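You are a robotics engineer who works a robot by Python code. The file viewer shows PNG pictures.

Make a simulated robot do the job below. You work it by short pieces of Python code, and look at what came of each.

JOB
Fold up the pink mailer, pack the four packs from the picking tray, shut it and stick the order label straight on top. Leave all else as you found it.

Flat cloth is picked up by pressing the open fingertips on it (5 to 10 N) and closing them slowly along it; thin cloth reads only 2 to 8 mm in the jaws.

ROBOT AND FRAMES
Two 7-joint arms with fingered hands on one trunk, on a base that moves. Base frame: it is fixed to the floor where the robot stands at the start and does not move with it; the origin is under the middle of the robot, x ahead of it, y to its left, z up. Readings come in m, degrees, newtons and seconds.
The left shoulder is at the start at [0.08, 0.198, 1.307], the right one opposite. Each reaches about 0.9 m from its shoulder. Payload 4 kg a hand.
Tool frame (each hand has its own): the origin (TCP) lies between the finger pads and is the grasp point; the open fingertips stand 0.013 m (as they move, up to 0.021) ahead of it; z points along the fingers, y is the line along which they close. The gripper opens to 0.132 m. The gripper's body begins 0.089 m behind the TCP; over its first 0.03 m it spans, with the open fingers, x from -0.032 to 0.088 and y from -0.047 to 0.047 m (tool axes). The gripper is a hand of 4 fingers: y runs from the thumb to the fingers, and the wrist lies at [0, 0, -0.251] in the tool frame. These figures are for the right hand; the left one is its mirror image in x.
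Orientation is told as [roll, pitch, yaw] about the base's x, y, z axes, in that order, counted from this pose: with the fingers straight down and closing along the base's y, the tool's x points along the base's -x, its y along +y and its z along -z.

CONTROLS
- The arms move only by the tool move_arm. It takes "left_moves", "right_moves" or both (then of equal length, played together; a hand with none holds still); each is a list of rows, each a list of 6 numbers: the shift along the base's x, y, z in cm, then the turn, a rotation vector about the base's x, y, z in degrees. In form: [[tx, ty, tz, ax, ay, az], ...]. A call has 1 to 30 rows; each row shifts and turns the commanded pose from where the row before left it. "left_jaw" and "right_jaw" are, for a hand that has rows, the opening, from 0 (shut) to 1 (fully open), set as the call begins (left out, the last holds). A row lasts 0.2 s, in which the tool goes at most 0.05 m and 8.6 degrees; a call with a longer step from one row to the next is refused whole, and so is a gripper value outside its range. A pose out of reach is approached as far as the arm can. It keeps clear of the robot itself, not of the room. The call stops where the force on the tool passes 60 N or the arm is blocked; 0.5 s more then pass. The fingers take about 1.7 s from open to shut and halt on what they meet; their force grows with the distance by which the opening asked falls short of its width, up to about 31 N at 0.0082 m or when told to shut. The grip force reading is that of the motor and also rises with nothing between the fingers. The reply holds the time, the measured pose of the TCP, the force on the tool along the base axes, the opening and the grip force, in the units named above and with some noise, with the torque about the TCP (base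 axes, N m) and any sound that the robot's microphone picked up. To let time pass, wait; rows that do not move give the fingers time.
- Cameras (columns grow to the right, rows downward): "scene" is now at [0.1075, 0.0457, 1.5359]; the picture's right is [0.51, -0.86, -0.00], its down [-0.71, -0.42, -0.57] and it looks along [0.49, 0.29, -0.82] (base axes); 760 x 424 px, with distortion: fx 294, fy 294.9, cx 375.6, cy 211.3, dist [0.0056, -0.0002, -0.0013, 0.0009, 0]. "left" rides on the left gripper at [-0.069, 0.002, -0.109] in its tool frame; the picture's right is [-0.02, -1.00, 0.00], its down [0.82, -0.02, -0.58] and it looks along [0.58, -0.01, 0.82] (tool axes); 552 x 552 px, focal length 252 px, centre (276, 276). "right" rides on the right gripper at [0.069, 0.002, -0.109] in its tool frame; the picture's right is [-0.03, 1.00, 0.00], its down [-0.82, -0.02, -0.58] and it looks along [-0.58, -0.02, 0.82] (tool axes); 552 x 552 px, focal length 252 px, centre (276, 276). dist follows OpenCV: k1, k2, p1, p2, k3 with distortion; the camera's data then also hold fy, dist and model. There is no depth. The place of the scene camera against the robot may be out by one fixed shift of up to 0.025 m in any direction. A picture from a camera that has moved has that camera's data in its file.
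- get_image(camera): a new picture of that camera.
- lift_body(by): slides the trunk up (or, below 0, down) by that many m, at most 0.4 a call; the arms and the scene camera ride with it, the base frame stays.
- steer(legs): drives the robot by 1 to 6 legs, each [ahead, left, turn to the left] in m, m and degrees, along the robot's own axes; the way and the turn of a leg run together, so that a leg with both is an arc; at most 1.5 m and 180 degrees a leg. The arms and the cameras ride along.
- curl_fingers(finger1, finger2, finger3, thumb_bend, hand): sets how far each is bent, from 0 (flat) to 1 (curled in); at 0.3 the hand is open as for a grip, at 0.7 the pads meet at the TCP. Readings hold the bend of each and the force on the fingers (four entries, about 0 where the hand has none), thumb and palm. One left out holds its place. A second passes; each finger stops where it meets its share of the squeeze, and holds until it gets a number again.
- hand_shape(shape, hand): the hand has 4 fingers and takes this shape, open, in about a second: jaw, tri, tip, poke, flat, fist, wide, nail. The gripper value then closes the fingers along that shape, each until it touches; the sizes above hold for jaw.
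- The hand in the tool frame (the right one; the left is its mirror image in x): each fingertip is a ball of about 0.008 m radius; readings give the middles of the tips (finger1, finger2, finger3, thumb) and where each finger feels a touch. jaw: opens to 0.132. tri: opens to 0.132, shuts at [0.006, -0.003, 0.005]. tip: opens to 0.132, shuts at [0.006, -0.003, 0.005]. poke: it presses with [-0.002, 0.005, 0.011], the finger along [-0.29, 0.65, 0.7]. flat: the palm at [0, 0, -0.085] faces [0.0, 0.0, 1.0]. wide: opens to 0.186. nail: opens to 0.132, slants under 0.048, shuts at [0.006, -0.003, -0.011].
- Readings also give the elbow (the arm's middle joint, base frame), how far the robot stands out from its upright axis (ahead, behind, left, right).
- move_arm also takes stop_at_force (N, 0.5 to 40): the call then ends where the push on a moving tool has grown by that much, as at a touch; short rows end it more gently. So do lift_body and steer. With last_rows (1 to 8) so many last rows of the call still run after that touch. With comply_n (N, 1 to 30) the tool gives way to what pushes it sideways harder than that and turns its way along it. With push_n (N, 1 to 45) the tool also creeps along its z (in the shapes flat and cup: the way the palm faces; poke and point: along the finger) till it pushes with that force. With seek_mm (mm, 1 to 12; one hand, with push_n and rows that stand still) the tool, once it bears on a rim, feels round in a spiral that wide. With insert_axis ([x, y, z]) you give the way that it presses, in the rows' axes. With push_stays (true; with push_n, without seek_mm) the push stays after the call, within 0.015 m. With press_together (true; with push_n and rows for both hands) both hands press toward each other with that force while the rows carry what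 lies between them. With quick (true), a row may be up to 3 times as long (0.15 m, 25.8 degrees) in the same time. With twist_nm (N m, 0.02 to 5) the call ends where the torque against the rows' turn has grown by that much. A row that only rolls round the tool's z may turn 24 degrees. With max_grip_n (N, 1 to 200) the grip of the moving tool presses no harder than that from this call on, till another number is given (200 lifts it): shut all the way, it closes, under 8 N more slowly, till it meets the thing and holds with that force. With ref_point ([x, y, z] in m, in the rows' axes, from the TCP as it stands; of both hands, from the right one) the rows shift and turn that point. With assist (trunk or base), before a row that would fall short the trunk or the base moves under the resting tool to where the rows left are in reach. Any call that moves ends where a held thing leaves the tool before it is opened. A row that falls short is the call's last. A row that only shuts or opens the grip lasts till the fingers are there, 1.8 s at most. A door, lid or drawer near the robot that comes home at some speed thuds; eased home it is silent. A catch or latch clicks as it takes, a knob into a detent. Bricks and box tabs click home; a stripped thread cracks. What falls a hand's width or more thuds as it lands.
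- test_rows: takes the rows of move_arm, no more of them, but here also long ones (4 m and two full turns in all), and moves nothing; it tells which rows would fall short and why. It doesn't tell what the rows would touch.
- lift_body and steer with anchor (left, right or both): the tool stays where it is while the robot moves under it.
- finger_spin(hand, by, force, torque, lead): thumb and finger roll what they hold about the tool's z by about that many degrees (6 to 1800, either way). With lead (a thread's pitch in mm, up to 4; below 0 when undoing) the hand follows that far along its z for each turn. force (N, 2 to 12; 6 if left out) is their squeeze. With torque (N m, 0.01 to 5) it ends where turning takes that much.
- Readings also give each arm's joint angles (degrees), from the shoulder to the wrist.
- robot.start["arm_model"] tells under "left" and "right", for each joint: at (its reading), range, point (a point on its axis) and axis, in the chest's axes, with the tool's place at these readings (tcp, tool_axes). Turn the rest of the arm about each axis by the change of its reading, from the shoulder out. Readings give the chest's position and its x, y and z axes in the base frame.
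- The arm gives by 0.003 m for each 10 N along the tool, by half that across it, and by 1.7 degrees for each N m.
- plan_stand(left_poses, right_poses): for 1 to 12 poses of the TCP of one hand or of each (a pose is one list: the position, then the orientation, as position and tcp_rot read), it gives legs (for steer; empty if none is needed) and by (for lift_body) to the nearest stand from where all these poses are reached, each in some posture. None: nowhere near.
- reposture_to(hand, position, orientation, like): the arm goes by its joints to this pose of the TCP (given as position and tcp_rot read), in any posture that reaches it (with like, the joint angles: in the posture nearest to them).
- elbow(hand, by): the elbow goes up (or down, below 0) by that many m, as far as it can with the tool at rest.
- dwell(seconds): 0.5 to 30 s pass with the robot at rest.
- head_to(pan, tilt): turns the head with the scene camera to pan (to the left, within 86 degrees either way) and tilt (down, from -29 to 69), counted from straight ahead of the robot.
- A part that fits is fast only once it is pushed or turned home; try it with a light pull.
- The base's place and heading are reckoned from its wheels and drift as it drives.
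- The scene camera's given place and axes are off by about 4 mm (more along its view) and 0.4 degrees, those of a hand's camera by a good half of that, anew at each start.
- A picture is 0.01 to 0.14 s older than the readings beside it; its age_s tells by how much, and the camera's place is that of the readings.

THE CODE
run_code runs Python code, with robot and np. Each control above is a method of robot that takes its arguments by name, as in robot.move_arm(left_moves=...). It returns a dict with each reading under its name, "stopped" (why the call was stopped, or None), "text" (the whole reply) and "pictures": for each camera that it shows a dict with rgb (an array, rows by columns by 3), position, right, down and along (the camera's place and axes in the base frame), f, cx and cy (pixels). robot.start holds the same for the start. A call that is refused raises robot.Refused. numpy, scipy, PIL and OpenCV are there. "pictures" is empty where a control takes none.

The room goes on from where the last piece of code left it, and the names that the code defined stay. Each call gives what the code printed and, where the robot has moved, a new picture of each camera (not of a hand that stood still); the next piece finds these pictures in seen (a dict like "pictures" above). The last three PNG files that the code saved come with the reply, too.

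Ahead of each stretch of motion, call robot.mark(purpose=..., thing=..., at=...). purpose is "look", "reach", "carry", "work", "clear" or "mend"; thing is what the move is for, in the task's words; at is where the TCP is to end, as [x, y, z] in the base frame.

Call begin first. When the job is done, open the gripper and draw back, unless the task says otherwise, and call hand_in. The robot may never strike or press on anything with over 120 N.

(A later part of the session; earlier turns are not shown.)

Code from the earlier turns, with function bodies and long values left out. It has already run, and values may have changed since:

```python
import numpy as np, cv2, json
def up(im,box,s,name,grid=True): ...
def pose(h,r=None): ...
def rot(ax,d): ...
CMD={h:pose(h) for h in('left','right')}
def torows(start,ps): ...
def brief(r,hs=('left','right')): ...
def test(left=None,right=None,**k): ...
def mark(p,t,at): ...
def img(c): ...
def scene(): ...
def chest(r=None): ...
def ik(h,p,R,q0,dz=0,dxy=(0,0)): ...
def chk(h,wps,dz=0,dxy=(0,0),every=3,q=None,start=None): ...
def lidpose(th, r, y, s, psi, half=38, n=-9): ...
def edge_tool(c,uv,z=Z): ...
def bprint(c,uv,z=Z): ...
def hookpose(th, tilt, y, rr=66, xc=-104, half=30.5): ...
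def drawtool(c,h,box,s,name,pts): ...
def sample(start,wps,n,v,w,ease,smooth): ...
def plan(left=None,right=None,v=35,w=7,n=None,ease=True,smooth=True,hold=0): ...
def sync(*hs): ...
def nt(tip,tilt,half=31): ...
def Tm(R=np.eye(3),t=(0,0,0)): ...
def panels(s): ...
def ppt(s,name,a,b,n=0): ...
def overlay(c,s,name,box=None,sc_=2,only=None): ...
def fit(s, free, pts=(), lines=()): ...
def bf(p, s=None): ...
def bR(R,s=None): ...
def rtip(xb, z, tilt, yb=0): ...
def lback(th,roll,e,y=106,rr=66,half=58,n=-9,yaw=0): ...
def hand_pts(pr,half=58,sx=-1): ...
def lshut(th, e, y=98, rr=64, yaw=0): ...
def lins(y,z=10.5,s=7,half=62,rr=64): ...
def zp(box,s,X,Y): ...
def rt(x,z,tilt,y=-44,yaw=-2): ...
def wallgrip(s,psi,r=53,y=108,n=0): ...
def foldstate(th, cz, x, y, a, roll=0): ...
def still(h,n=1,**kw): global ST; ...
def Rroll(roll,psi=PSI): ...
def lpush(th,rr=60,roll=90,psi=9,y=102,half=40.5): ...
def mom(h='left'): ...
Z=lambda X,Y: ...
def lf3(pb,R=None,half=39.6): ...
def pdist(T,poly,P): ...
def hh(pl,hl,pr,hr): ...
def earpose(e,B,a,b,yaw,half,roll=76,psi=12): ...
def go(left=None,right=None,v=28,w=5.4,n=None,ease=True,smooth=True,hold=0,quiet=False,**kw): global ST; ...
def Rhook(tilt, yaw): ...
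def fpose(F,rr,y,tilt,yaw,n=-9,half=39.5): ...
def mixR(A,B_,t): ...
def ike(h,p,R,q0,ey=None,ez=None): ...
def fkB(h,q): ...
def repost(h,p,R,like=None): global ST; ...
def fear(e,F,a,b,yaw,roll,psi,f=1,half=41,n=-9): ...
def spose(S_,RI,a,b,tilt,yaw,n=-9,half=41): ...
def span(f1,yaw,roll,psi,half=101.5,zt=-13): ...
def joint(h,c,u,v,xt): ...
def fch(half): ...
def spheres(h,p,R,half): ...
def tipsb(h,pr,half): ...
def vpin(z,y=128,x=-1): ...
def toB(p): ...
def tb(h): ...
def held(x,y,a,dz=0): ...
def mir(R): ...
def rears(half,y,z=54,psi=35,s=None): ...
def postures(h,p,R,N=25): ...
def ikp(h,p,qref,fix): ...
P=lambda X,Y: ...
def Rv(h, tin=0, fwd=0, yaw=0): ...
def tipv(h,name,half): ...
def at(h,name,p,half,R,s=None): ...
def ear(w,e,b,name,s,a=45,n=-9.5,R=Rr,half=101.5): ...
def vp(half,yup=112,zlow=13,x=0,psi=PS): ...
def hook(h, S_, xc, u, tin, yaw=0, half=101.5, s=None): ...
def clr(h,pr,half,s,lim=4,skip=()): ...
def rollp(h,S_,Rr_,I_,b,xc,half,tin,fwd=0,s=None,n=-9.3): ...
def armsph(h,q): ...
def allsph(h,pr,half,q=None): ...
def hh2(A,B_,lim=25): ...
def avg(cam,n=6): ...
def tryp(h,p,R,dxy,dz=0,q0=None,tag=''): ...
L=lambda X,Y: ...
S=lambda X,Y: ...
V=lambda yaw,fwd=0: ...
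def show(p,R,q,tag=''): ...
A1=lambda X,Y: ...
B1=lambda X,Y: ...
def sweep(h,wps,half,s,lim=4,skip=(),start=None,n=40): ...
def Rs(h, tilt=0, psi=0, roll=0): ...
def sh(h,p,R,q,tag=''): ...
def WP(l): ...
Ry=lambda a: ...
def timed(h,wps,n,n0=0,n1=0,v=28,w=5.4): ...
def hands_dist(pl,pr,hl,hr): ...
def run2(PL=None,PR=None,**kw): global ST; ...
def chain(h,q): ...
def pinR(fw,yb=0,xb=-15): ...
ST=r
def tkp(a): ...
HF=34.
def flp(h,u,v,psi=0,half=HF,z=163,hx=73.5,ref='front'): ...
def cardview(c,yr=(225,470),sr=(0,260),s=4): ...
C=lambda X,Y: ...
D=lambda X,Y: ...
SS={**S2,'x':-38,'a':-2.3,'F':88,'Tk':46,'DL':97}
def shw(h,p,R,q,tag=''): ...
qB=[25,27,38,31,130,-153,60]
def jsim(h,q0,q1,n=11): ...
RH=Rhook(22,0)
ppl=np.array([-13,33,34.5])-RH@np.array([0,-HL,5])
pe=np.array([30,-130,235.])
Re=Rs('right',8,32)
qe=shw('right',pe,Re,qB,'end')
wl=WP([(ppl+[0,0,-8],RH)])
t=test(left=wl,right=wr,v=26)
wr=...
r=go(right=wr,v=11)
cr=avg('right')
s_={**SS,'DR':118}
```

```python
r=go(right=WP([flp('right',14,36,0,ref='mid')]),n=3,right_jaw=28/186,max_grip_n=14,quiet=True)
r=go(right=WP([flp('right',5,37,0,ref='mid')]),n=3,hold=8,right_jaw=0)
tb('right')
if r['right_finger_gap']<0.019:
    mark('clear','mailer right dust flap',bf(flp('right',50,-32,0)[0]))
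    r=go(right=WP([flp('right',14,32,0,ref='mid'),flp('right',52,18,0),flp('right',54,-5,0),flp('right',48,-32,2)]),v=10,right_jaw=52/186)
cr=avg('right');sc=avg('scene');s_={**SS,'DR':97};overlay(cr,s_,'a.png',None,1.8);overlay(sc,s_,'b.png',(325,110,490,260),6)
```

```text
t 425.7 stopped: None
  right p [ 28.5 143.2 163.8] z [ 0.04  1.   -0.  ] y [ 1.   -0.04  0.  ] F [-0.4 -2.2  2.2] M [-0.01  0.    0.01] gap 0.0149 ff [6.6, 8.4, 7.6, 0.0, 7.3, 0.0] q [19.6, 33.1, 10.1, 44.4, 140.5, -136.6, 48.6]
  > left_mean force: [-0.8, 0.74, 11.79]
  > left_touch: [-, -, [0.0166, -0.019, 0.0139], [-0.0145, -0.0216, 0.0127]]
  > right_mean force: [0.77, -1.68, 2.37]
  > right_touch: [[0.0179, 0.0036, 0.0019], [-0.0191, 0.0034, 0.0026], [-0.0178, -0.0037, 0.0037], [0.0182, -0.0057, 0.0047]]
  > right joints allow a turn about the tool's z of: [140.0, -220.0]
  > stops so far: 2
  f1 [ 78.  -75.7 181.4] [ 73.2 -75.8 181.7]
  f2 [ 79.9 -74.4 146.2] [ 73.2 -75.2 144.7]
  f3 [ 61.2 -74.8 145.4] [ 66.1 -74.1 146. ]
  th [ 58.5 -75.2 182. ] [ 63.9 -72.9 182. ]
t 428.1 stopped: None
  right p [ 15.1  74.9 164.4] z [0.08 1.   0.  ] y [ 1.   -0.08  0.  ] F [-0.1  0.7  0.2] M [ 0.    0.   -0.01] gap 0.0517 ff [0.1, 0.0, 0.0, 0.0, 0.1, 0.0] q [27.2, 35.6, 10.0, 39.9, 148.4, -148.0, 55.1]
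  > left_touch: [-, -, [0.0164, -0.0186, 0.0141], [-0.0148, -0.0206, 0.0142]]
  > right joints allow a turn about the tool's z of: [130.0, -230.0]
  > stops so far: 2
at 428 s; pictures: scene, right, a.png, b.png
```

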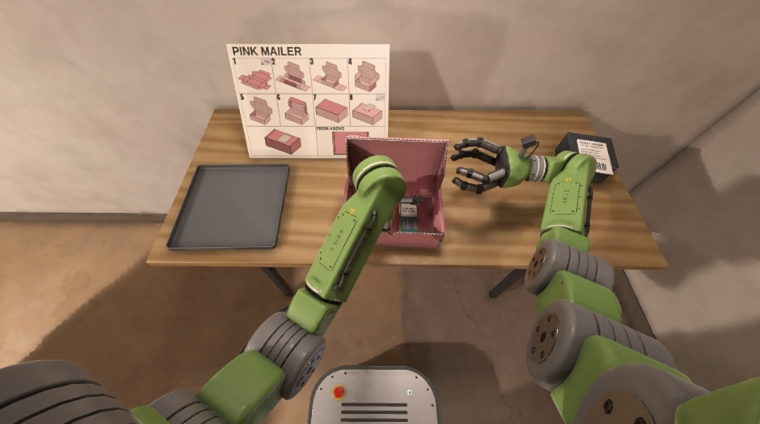

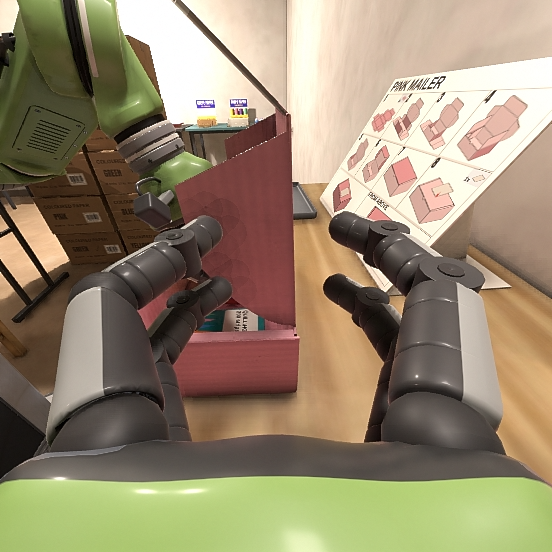

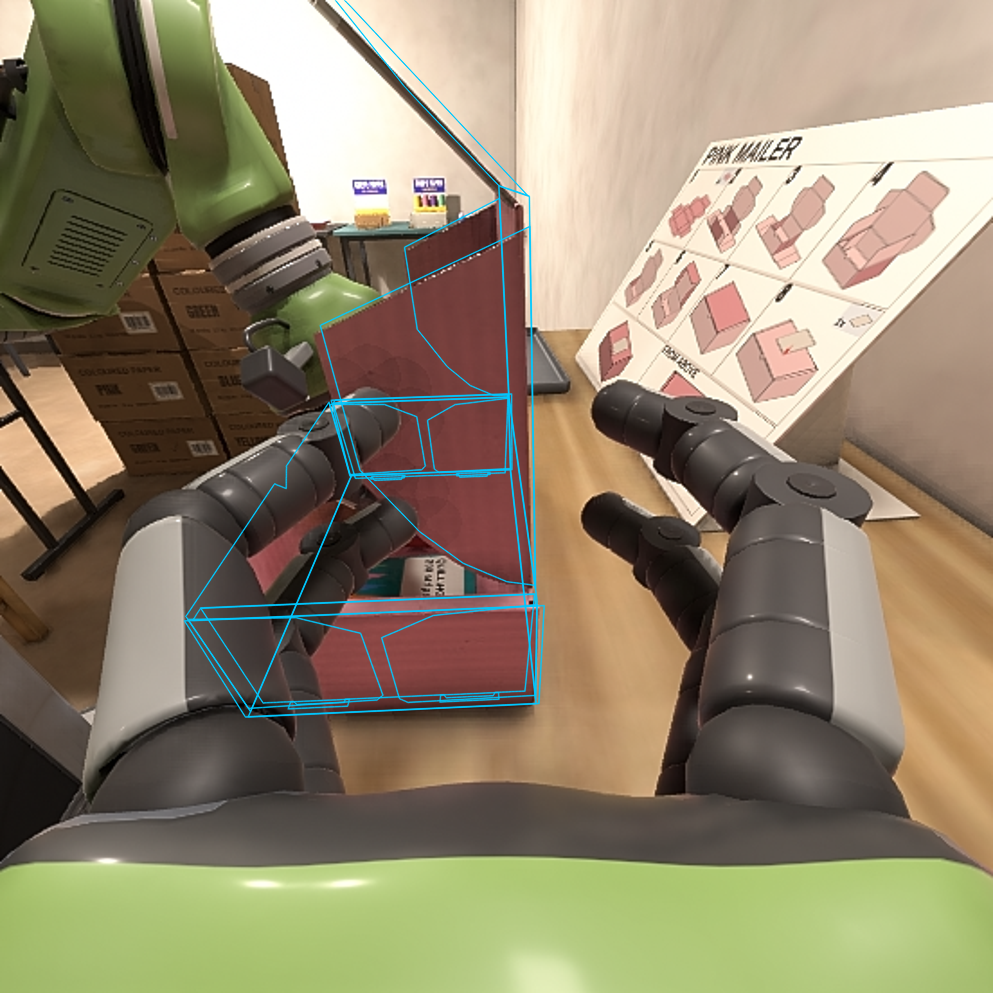

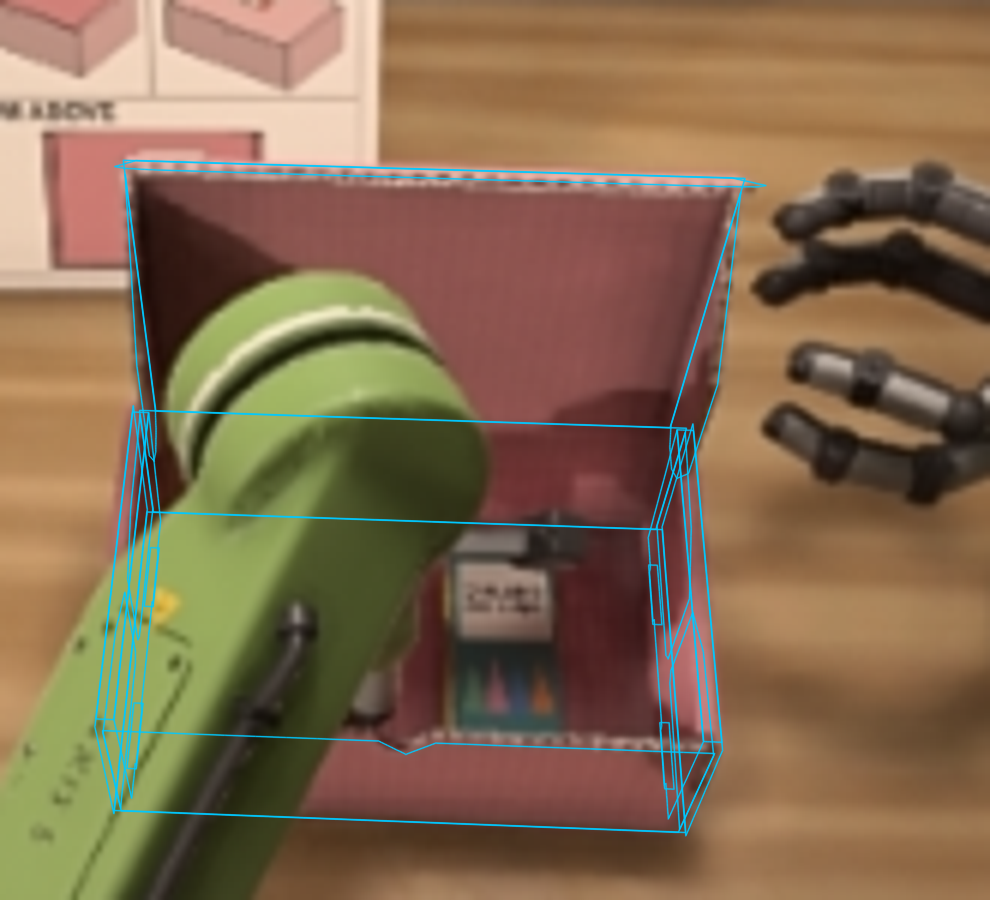

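```python
SS.update(DR=97,DL=97,Tk=47,Lid=1.5)
qR=ST['right_joint angles']
for t,ps in((55,8),(45,10)):
    R=Rs('right',t,ps);p=np.array([86.5,-60,58])-R@np.array([0,-74,5]);q=shw('right',bf(p),bR(R),qR,'wide %d'%t);print(clr('right',(bf(p),bR(R)),74,SS,6))
def Rst(t,lean): return rot('y',lean)@Rs('right',t,0)@rot('z',90)
for t,lean in((55,6),(45,6),(62,6)):
    R=Rst(t,lean);print(R.round(2).tolist())
    p=np.array([86.5,-55,48])-R@np.array([-18.2,0,5]);q=shw('right',bf(p),bR(R),qR,'roll %d'%t);print(clr('right',(bf(p),bR(R)),34,SS,6),[ (p+R@tipv('right',n,34)).round(0).tolist() for n in('f2','f3')])
```

```text
wide 55 [118. 144.  62.] [   7.   48.    4.   45.   73. -115.   45.]  elb [-213.   38.  265.] wr [ 93.   2. 268.]
{'f3m|B-': 4, 'f3d|B-': 0, 'f3T|B-': -1, 'thd|B-': 4, 'thT|B-': 4, 'f3m|Lid-': 5, 'thd|Lid-': 5}
wide 45 [118. 141.  62.] [  10.   46.    4.   44.   81. -111.   40.]  elb [-222.   22.  254.] wr [ 80. -33. 239.]
{'f3m|B-': 3, 'f3d|B-': -1, 'f3T|B-': -1, 'thd|B-': 4, 'thT|B-': 4, 'f3m|Lid-': 5, 'thd|Lid-': 5, 'f3m|DR+': 6}
[[0.99, -0.06, -0.09], [0.0, -0.82, 0.57], [-0.1, -0.57, -0.81]]
roll 55 [ 65. 162.  50.] [   5.   39.   17.   40.   80. -127.  139.]  elb [-225.   45.  259.] wr [ 80.  17. 255.]
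{'f2m|B-': 0, 'f2d|B-': -1, 'f2T|B-': -1, 'f3d|B-': 4, 'f3T|B-': 4, 'f3d|Lid-': 5, 'body|Lid-': 5, 'f2m|BR-': 1, 'f2m|BR+': 1, 'body|DR-': 5, 'f2p|SR-': 2, 'f2m|SR-': -1, 'f2m|SR+': -2, 'f2m|IR+': 3, 'f2m|IR-': 3, 'f2d|IR-': 6} [[84.0, -83.0, 29.0], [89.0, -27.0, 67.0]]
[[0.99, -0.07, -0.07], [0.0, -0.71, 0.71], [-0.1, -0.7, -0.7]]
roll 45 [ 65. 161.  50.] [   9.   40.   15.   35.   87. -123.  133.]  elb [-226.   29.  258.] wr [ 76. -18. 226.]
{'f2m|B-': -1, 'f2d|B-': -1, 'f2T|B-': -1, 'f3d|B-': 5, 'f3T|B-': 4, 'f3d|Lid-': 5, 'f2m|BR-': 0, 'f2m|BR+': -1, 'f2p|SR-': 3, 'f2m|SR-': -2, 'f2m|SR+': -3, 'f2m|IR+': 2, 'f2m|IR-': 3} [[84.0, -79.0, 24.0], [89.0, -31.0, 72.0]]
[[0.99, -0.05, -0.09], [0.0, -0.88, 0.47], [-0.1, -0.47, -0.88]]
roll 62 [ 65. 162.  50.] [   3.   39.   18.   42.   75. -129.  143.]  elb [-224.   57.  261.] wr [ 83.  43. 271.]
{'f2p|B-': 5, 'f2m|B-': 1, 'f2d|B-': 0, 'f2T|B-': 0, 'f3d|B-': 4, 'f3T|B-': 3, 'f3d|Lid-': 5, 'body|Lid-': 6, 'f2p|BR-': 6, 'f2m|BR-': 2, 'f2m|BR+': 2, 'f2p|SR-': 1, 'f2m|SR-': 0, 'f2m|SR+': -1, 'f2p|RR-': 5, 'f2m|RR+': 5, 'f2m|IR+': 4, 'f2m|IR-': 3, 'f2d|IR-': 6} [[85.0, -85.0, 32.0], [88.0, -25.0, 64.0]]
at 428 s; pictures: none, as the robot has not moved
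```

```python
RSt=Rs('right',55,0)@rot('x',-5);print(RSt.round(2))
pS=np.array([86.5,-55,58])-RSt@np.array([0,-74,5]);print(pS.round(1),[(pS+RSt@tipv('right',n,74)).round(1).tolist() for n in('f3','th')])
wr=WP([((115,-172,140),Rs('right',20,8)),((166,-135,100),Rs('right',42,8)),(pS+[10,-22,8],RSt),(pS+[6,0,0],RSt)])
print(sweep('right',wr,74,SS,6));q=chk('right',wr)
t=test(right=wr,v=26,w=6.5)
if 'every row' in t['text']:
    mark('reach','mailer rear wall (back it up)',bf(pS))
    r=go(right=wr,v=26,w=6.5,right_jaw=132/186)
    tb('right')
    cr=avg('right');overlay(cr,SS,'a.png',None,1.8)
```

```text
[[ 0.    1.    0.09]
 [ 0.82 -0.05  0.57]
 [ 0.57  0.07 -0.82]]
[159.8 -61.6  67.4] [[86.5, -69.9, 47.6], [86.5, -40.1, 68.4]]
{}
0 [ 31.  60. 158.] [  28.   40.    8.   38.  140. -145.   52.]  elb [-263.  -49.  237.] wr [   5. -189.  182.]
3 [ 75.  48. 137.] [  26.   46.    6.   40.  116. -132.   44.]  elb [-242.  -49.  259.] wr [  34. -182.  231.]
6 [119.  76. 105.] [  18.   56.   -0.   36.   91. -119.   37.]  elb [-206.  -22.  293.] wr [  85. -116.  264.]
9 [128. 133.  75.] [   8.   52.    2.   43.   73. -115.   38.]  elb [-204.   31.  278.] wr [101.  -9. 280.]
10 [125. 155.  67.] [   6.   50.    2.   45.   72. -114.   39.]  elb [-208.   43.  269.] wr [ 98.  13. 272.]
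12 rows: every row is in reach
right fingertips at the last pose, as now bent (base frame): [[0.562, 0.6, 0.875], [0.571, 0.571, 0.856], [0.505, 0.555, 0.851], [0.496, 0.583, 0.871]]
t 431.6 stopped: None
  right p [126.3 155.9  66.3] z [ 0.11  0.57 -0.81] y [ 0.99 -0.09  0.08] F [ 0.2  0.  -0.5] M [-0.02  0.02 -0.01] gap 0.1314 ff [0.0, 0.0, 0.0, 0.0, 0.1, 0.0] q [5.8, 48.1, 4.9, 44.7, 72.9, -113.9, 38.9]
  > left_touch: [-, -, [0.0181, -0.0204, 0.0148], [-0.0169, -0.0213, 0.0137]]
  > right joints allow a turn about the tool's z of: [140.0, -210.0]
  > stops so far: 2
  f1 [241.7 -46.7  78.2] None
  f2 [240.9 -75.9  57.5] None
  f3 [ 93.6 -70.1  46.3] None
  th [ 93.7 -40.3  67.3] None
at 432 s; pictures: scene, right, a.png
```

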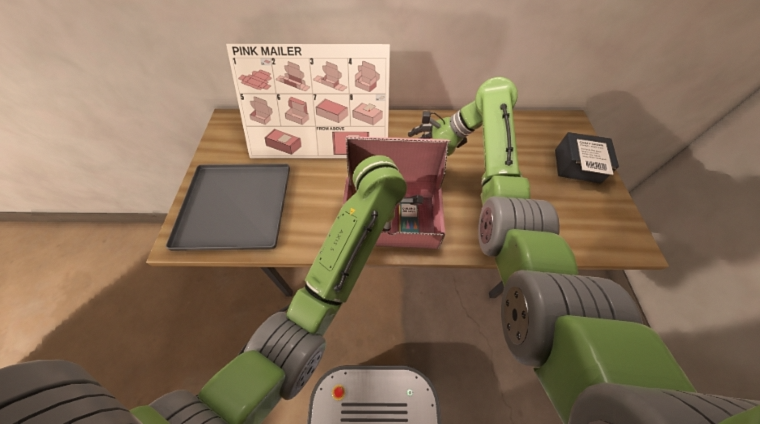

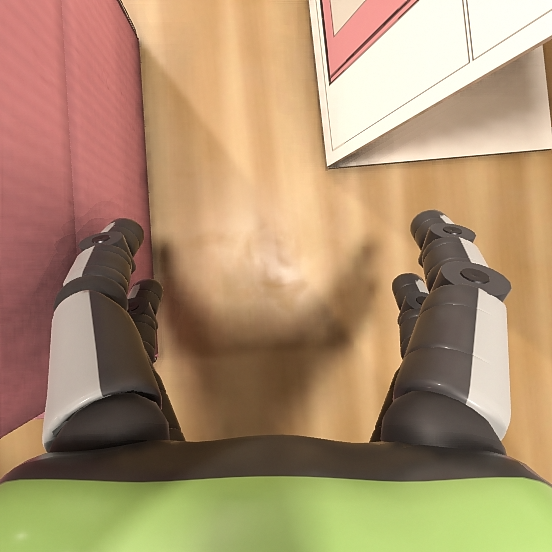

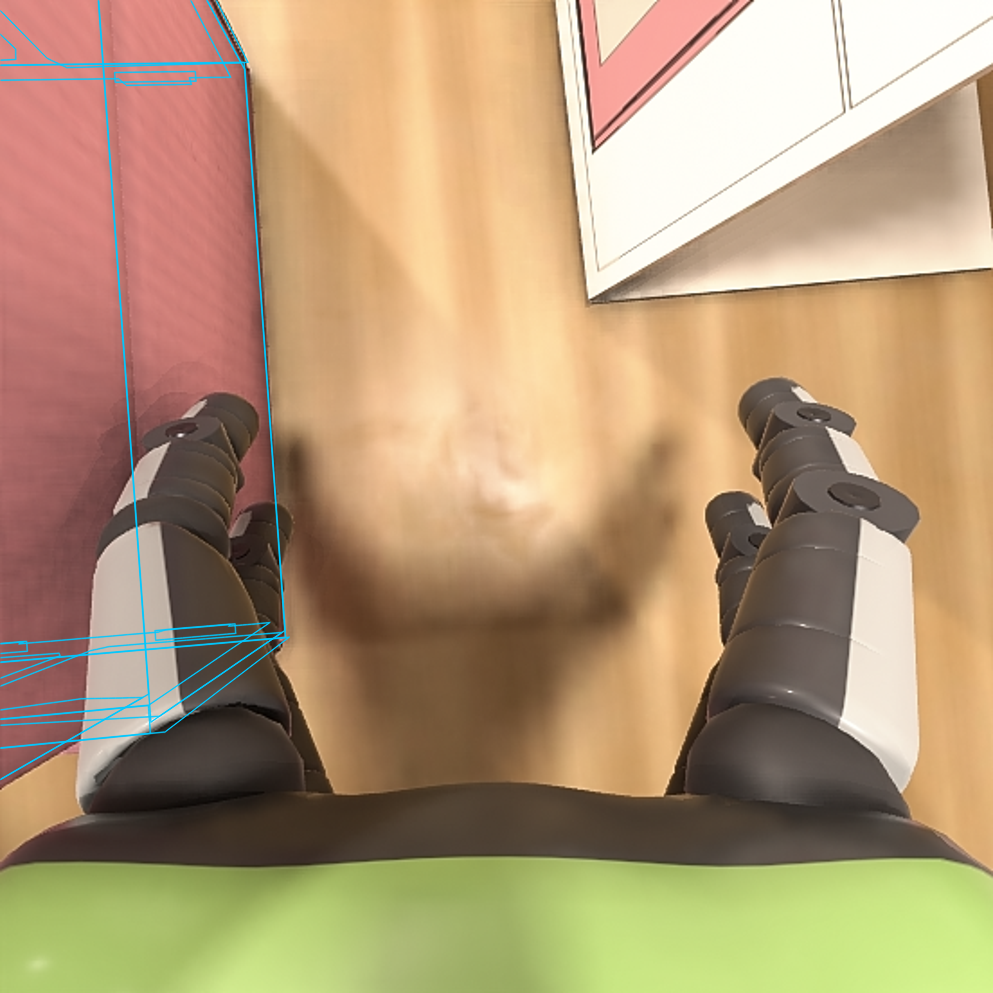

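```python
r=go(right=WP([(pS+[-4,0,1],RSt)]),v=2.5,stop_at_force=1.5)
tb('right');brief(r,('left',))
```

```text
t 433.9 stopped: stopped in row 7 (right hand): the force on the tool changed by as much as was asked; the commanded pose now lies on the row's line, as far along as the tool got
  right p [115.8 157.4  67.9] z [ 0.11  0.57 -0.81] y [ 0.99 -0.09  0.07] F [-0.2 -0.9  0.7] M [ 0.01 -0.01 -0.02] gap 0.1316 ff [0.0, 0.0, 0.3, 0.0, 0.0, 0.1] q [5.9, 44.4, 7.4, 48.1, 74.5, -116.6, 41.6]
  > left_touch: [-, -, [0.0212, -0.022, 0.0154], [-0.0145, -0.0249, 0.0139]]
  > right joints allow a turn about the tool's z of: [140.0, -210.0]
  > stops so far: 2
  > stopped in row 7 (right hand): the force on the tool changed by as much as was asked; the commanded pose now lies on the row's line, as far along as the tool got
  f1 [231.2 -45.7  79.7] None
  f2 [230.4 -74.9  59. ] None
  f3 [ 83.  -68.9  48. ] None
  th [ 82.9 -39.   69.7] None
t 433.9 stopped: stopped in row 7 (right hand): the force on the tool changed by as much as was asked; the commanded pose now lies on the row's line, as far along as the tool got
  left p [-33.4 253.6  47.3] z [ 0.38 -0.02 -0.93] y [ 0.93 -0.04  0.38] F [0.6 0.8 5.1] M [-0.    0.05  0.01] gap 0.0257 ff [0.0, 0.0, 1.1, 0.0, 3.6, 0.1] q [-30.1, -2.9, 42.1, 77.3, 30.1, -118.4, 64.8]
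  > left_touch: [-, -, [0.0212, -0.022, 0.0154], [-0.0145, -0.0249, 0.0139]]
  > right joints allow a turn about the tool's z of: [140.0, -210.0]
  > stops so far: 2
  > stopped in row 7 (right hand): the force on the tool changed by as much as was asked; the commanded pose now lies on the row's line, as far along as the tool got
at 434 s; pictures: scene, right
```

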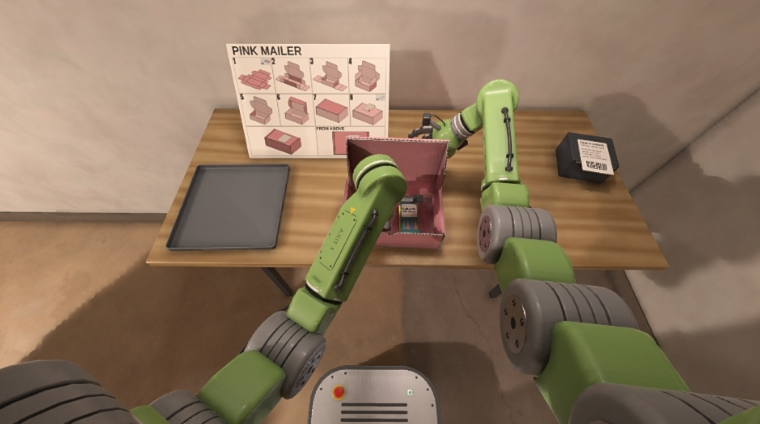

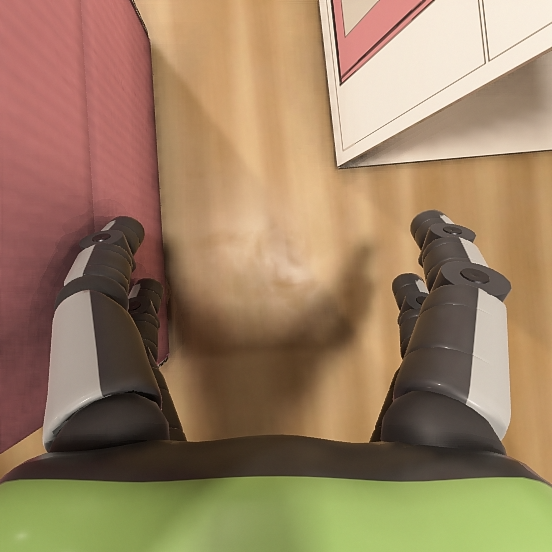

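```python
HV=30.;YC=-42
def lidpt(lam,a,n,H=(75.,79.)):
    l=np.radians(lam);return np.array([H[0]-a*np.sin(l)+n*np.cos(l),YC,H[1]+a*np.cos(l)+n*np.sin(l)])
def Fpt(lam,tau,b,H=(75.,79.)):
    t=np.radians(tau);return lidpt(lam,150+b*np.cos(t)+9.5*np.sin(t),-b*np.sin(t)+9.5*np.cos(t),H)
def byF(F,tilt): R=Rhook(tilt,0);return F-R@np.array([0,-HV,5]),R
def byK(K,tilt): R=Rhook(tilt,0);return K-R@np.array([0,HV,5]),R
F0=Fpt(2.5,47,48);print(F0)
wl=WP([(ppl+[-8,0,40],RH),((-38,18,135),RH),((-58,-12,225),RH),((-30,-35,300),RH),((35,YC,312),RH),byF(F0+[3,0,9],22)])
print(sweep('left',wl,HV,SS,12,n=60));q=chk('left',wl,every=3)
print(min(hands_dist(x,pose('right'),HV,74) for x in sample(CMD['left'],wl,30,28,5,False,True)))
t=test(left=wl,v=34)
cr=avg('right');overlay(cr,SS,'a.png',(0,0,276,460),3)
```

```text
[ 38.1274 -42.     267.2546]
{'f3p|F+': 9, 'f3m|F+': 8, 'thp|F+': 9, 'thm|F+': 8, 'f3T|Tk-': 9, 'thT|Tk-': 9, 'f3d|Tk-': 6, 'thd|Tk-': 6, 'f3m|Tk-': 9, 'thm|Tk-': 9}
0 [-36. 257.  64.] [ -30.   -3.   44.   77.   32. -122.   67.]  elb [-377.  403.  183.] wr [-130.  261.  297.]
3 [-70. 246. 126.] [ -34.   -8.   57.   79.   41. -138.   78.]  elb [-384.  397.  203.] wr [-164.  250.  359.]
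6 [-93. 224. 193.] [ -38.  -10.   73.   70.   50. -152.   92.]  elb [-381.  382.  244.] wr [-187.  228.  426.]
9 [-89. 201. 267.] [ -41.   -2.   87.   51.   56. -161.  101.]  elb [-364.  360.  307.] wr [-183.  205.  500.]
12 [-44. 184. 308.] [ -39.   17.   80.   40.   57. -161.   99.]  elb [-324.  336.  346.] wr [-138.  188.  541.]
15 [ 27. 179. 292.] [ -34.   33.   57.   43.   48. -149.   86.]  elb [-274.  322.  346.] wr [-67. 183. 525.]
(55, 'f1d', 'thT')
14 rows: every row is in reach
left fingertips at the last pose, as now bent (base frame): [[0.458, 0.549, 1.101], [0.448, 0.583, 1.101], [0.412, 0.572, 1.085], [0.422, 0.537, 1.086]]
at 434 s; pictures: scene, a.png
```

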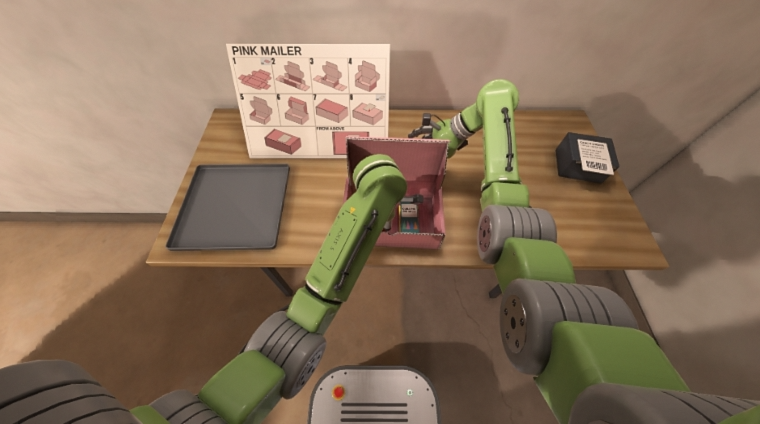

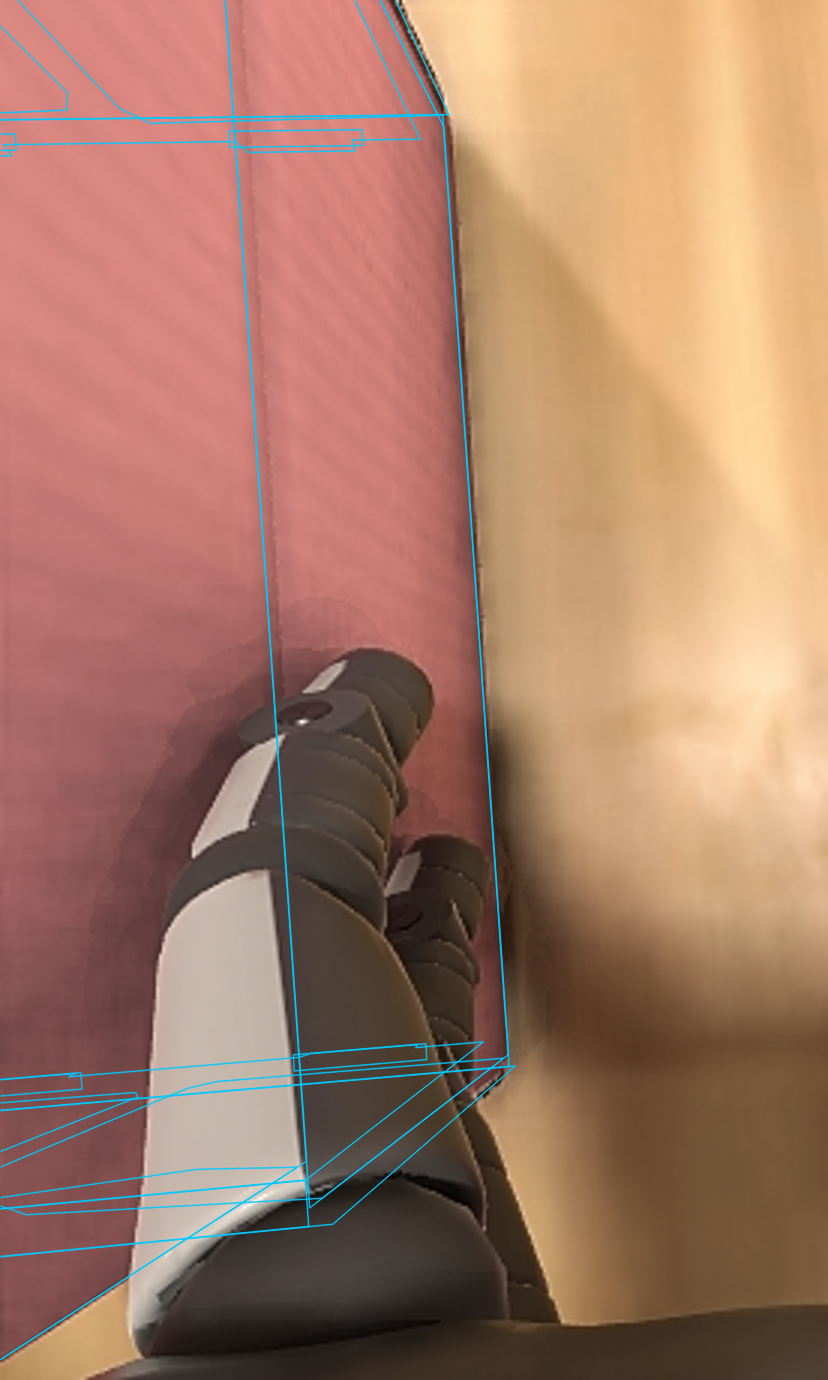

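```python
wl=WP([(ppl+[-6,0,42],RH),((-34,18,138),Rhook(23,0)),((-54,-12,225),Rhook(29,0)),((-28,-35,302),Rhook(31,0)),((36,YC,317),Rhook(27,0)),byF(F0+[3,0,11],22)])
print(sweep('left',wl,HV,SS,10,n=60))
t=test(left=wl,v=34)
if 'every row' in t['text']:
    mark('reach','mailer tuck flap',wl[-1][0])
    r=go(left=wl,v=34,left_jaw=44/186);tb('left')
    cl=avg('left');sc=avg('scene');overlay(cl,SS,'a.png',None,1.8);overlay(sc,SS,'b.png',(325,110,490,260),6)
```

```text
{'f3p|F+': 9, 'f3m|F+': 9, 'thp|F+': 9, 'thm|F+': 9, 'f3d|Tk-': 7, 'thd|Tk-': 7}
14 rows: every row is in reach
left fingertips at the last pose, as now bent (base frame): [[0.458, 0.549, 1.103], [0.448, 0.583, 1.103], [0.412, 0.572, 1.087], [0.422, 0.537, 1.088]]
t 437.2 stopped: None
  left p [ 26.3 177.  301.2] z [ 0.38 -0.02 -0.93] y [ 0.92 -0.04  0.38] F [ 0.3 -0.   0.2] M [0.01 0.02 0.02] gap 0.0436 ff [0.1, 0.1, 0.1, 0.0, 0.0, 0.0] q [-34.4, 31.3, 66.3, 32.4, 43.6, -142.4, 81.3]
  > left joints allow a turn about the tool's z of: [270.0, -100.0]
  > stops so far: 2
  f1 [ 95.5 -61.7 308.4] None
  f2 [ 95.9 -26.1 307.2] None
  f3 [ 39.8 -25.6 284.8] None
  th [ 40.8 -61.5 284.1] None
at 437 s; pictures: scene, left, a.png, b.png
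```

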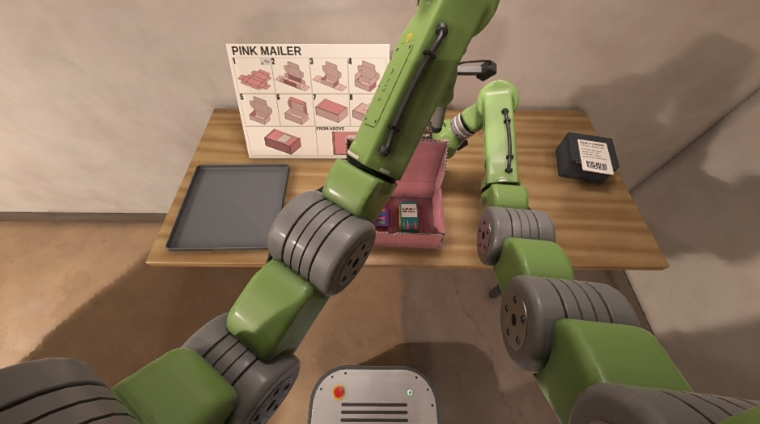

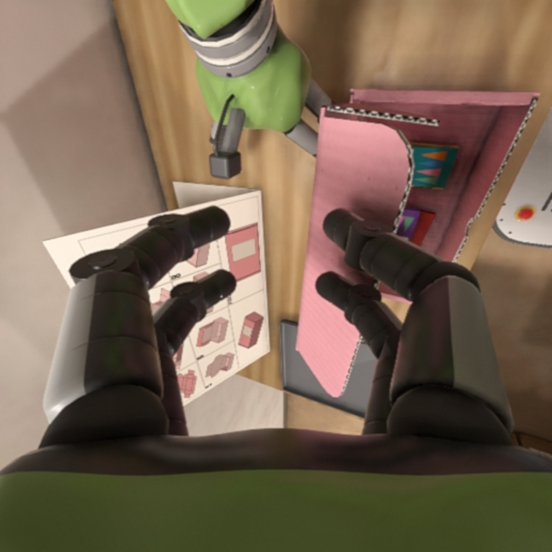

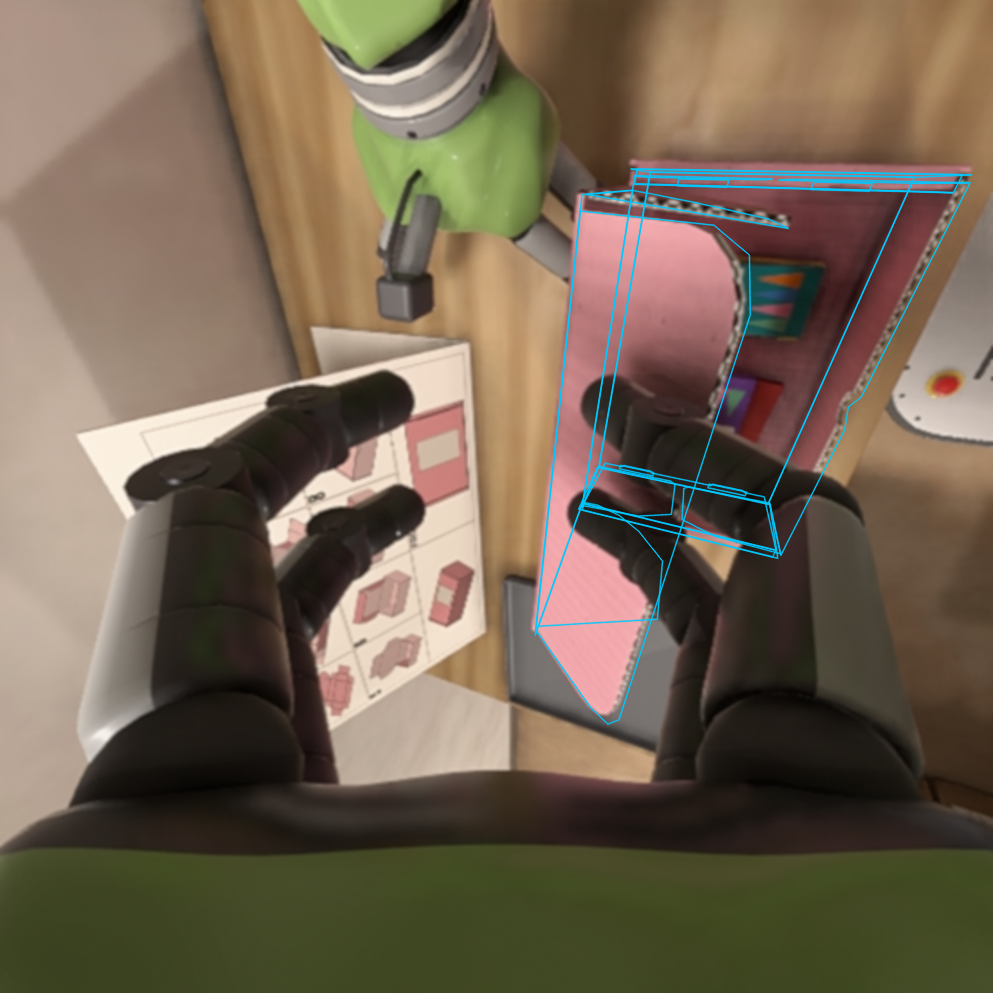

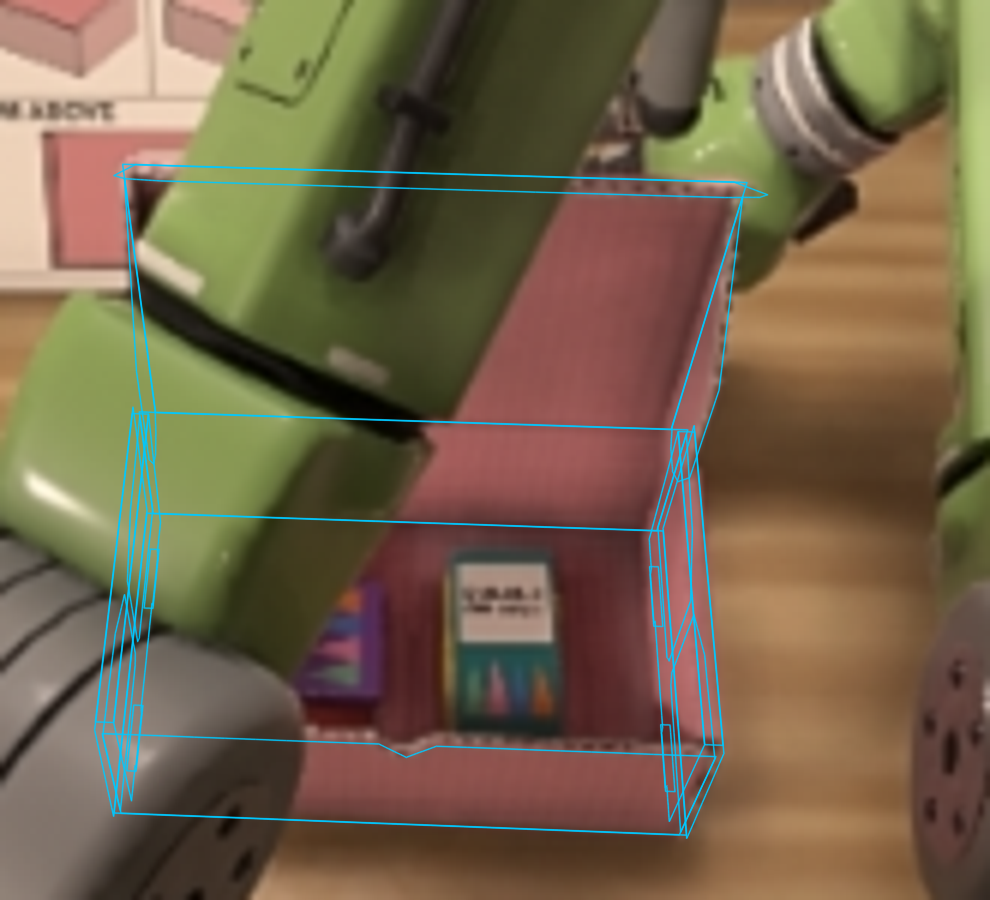

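```python
sync('left')
H0=(75.5,79.)
seq=[(2.5,46,48,22),(8,62,48,22),(16,76,48,22),(25,88,47,22),(35,98,46,22),(45,106,44,22),(55,109,42,25)]
wl=WP([byF(Fpt(l,t,b,H0),ti) for l,t,b,ti in seq])
for (l,t,b,ti),w_ in zip(seq,wl): print(l,t,toB(w_[0]).round(0),clr('left',w_,HV,{**SS,'Lid':l-1,'Tk':t},4),hands_dist(w_,pose('right'),HV,74)[0])
t=test(left=wl,v=11)
if 'every row' in t['text']:
    mark('work','mailer lid',wl[-1][0])
    r=go(left=wl,v=11,hold=2);tb('left');brief(r,('right',))
    cl=avg('left');sc=avg('scene');s_={**SS,'Lid':54,'Tk':109};overlay(cl,s_,'a.png',None,1.8);overlay(sc,s_,'b.png',(325,110,490,260),6)
```

```text
2.5 46 [ 65. -42. 284.] {'f3m|Tk-': -1, 'f3d|Tk-': -4, 'f3T|Tk-': 0, 'thm|Tk-': -1, 'thd|Tk-': -4, 'thT|Tk-': 0} 74
8 62 [ 39. -42. 269.] {'f3d|Tk-': 1, 'f3T|Tk-': 0, 'thd|Tk-': 1, 'thT|Tk-': 0} 79
16 76 [ 12. -42. 247.] {'f3d|Tk-': 3, 'f3T|Tk-': 1, 'thd|Tk-': 3, 'thT|Tk-': 1} 89
25 88 [ -9. -42. 221.] {'f3d|Tk-': 4, 'f3T|Tk-': 1, 'thd|Tk-': 4, 'thT|Tk-': 1} 95
35 98 [-25. -42. 193.] {'f1T|Lid-': 2, 'f2T|Lid-': 2, 'f3T|Tk-': 1, 'thT|Tk-': 1} 100
45 106 [-34. -42. 167.] {'f1T|Lid-': 1, 'f2T|Lid-': 1, 'f3T|Tk-': 1, 'thT|Tk-': 1} 98
55 109 [-43. -42. 144.] {'f1d|Lid-': 4, 'f1T|Lid-': 0, 'f2d|Lid-': 4, 'f2T|Lid-': 0, 'f3T|Tk-': 1, 'thT|Tk-': 1} 98
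21 rows: every row is in reach
left fingertips at the last pose, as now bent (base frame): [[0.362, 0.522, 0.952], [0.352, 0.557, 0.952], [0.3, 0.541, 0.927], [0.31, 0.507, 0.926]]
t 442.3 stopped: None
  left p [-84.5 182.3 143.3] z [ 0.42 -0.02 -0.91] y [ 0.91 -0.03  0.42] F [-3.4  0.   3.2] M [-0.03  0.1  -0.02] gap 0.038 ff [0.1, 0.1, 1.8, 0.0, 2.7, 0.0] q [-43.3, -11.8, 73.6, 60.4, 29.3, -127.9, 80.4]
  > left_mean force: [-3.93, -1.09, 3.45]
  > left_touch: [-, -, [0.0183, -0.0235, 0.0101], [-0.018, -0.0227, 0.009]]
  > right_mean force: [2.52, 1.0, 0.3]
  > right_touch: [-, -, [-0.0192, -0.0812, 0.0043], [0.0178, -0.0803, 0.004]]
  > left joints allow a turn about the tool's z of: [260.0, -90.0]
  > stops so far: 2
  f1 [-20.5 -60.6 148.6] None
  f2 [-20.7 -25.  148.7] None
  f3 [-68.1 -25.4 125.6] [-61.9 -24.9 124.2]
  th [-67.5 -60.6 126.4] [-61.6 -61.2 125.6]
t 442.3 stopped: None
  right p [116.9 156.   69.3] z [ 0.11  0.57 -0.81] y [ 0.99 -0.09  0.08] F [ 3.8 -0.4  0.8] M [-0.04 -0.04  0.01] gap 0.1303 ff [0.1, 0.1, 1.7, 0.0, 1.6, 0.1] q [5.9, 46.3, 2.9, 51.2, 74.9, -117.2, 42.3]
  > left_mean force: [-3.93, -1.09, 3.45]
  > left_touch: [-, -, [0.0183, -0.0235, 0.0101], [-0.018, -0.0227, 0.009]]
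  > right_mean force: [2.52, 1.0, 0.3]
  > right_touch: [-, -, [-0.0192, -0.0812, 0.0043], [0.0178, -0.0803, 0.004]]
  > left joints allow a turn about the tool's z of: [260.0, -90.0]
  > stops so far: 2
at 442 s; pictures: scene, left, a.png, b.png
```

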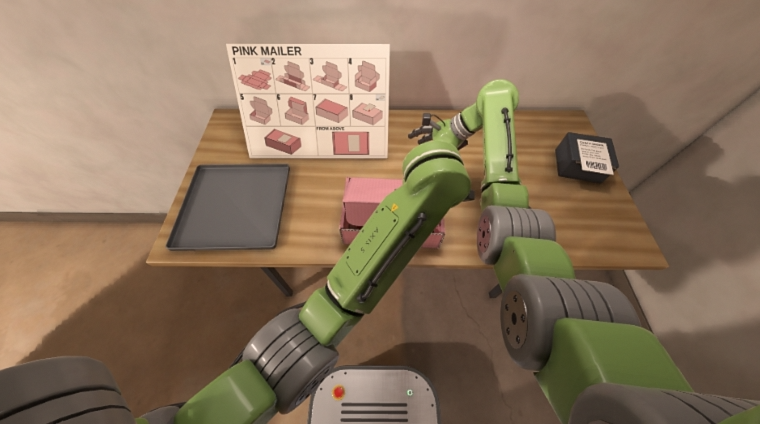

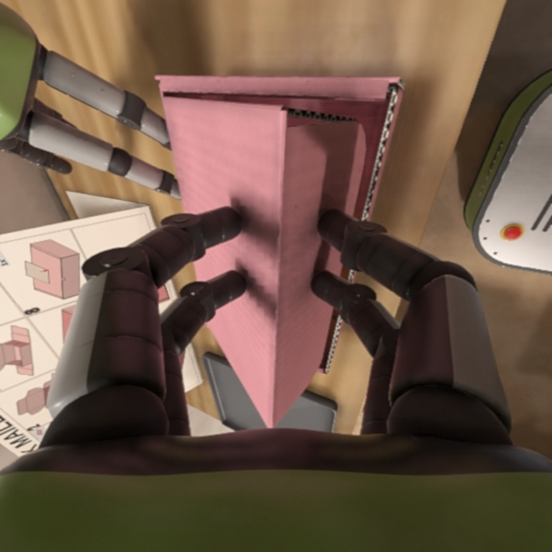

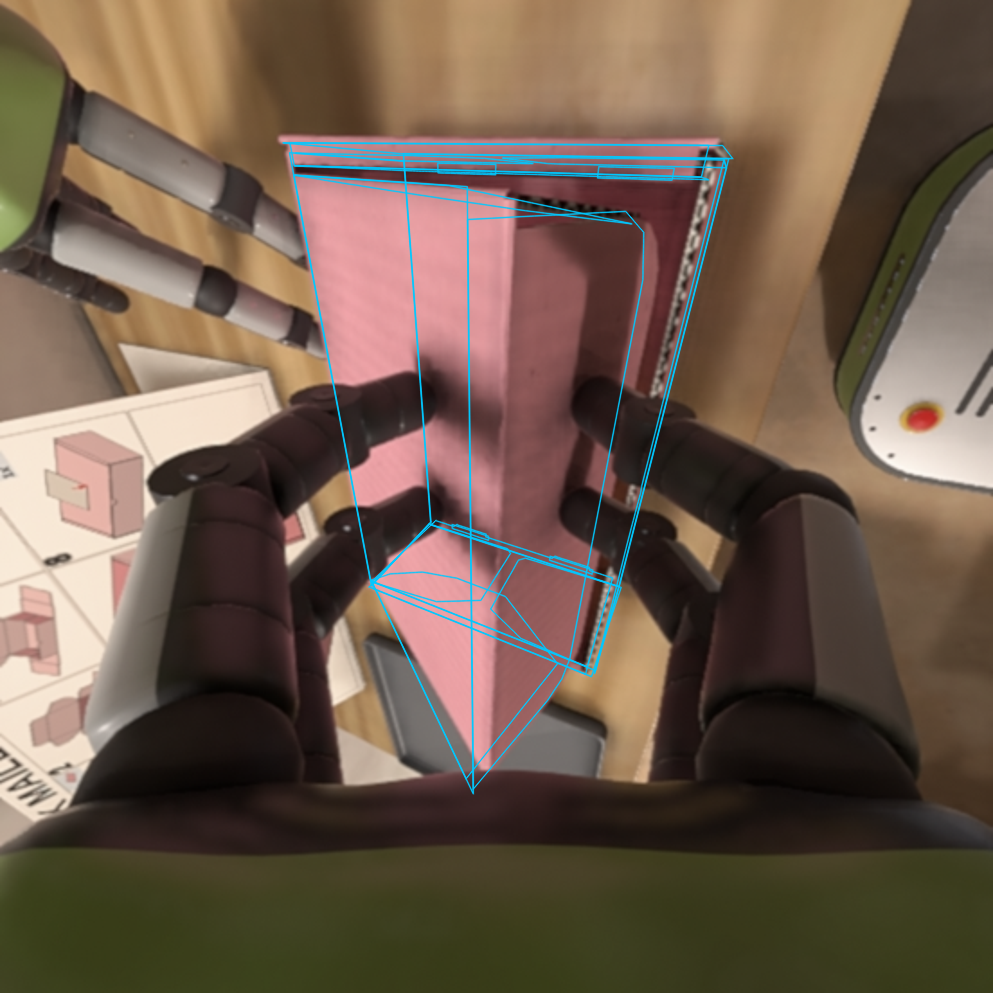

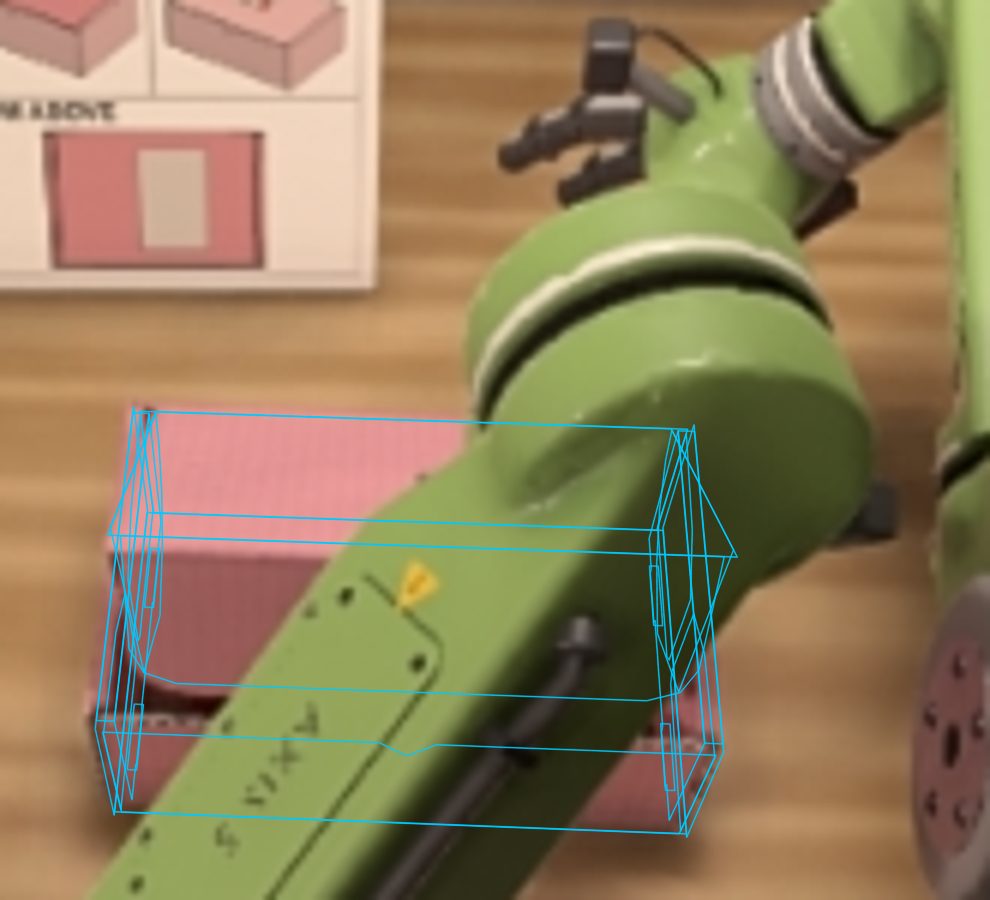

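```python
up(cl['rgb'],(140,60,420,260),4,'a.png');up(cl['rgb'],(230,280,380,440),6,'b.png');up(sc['rgb'],(330,170,390,255),12,'c.png')
```

```text
at 442 s; pictures: a.png, b.png, c.png
```

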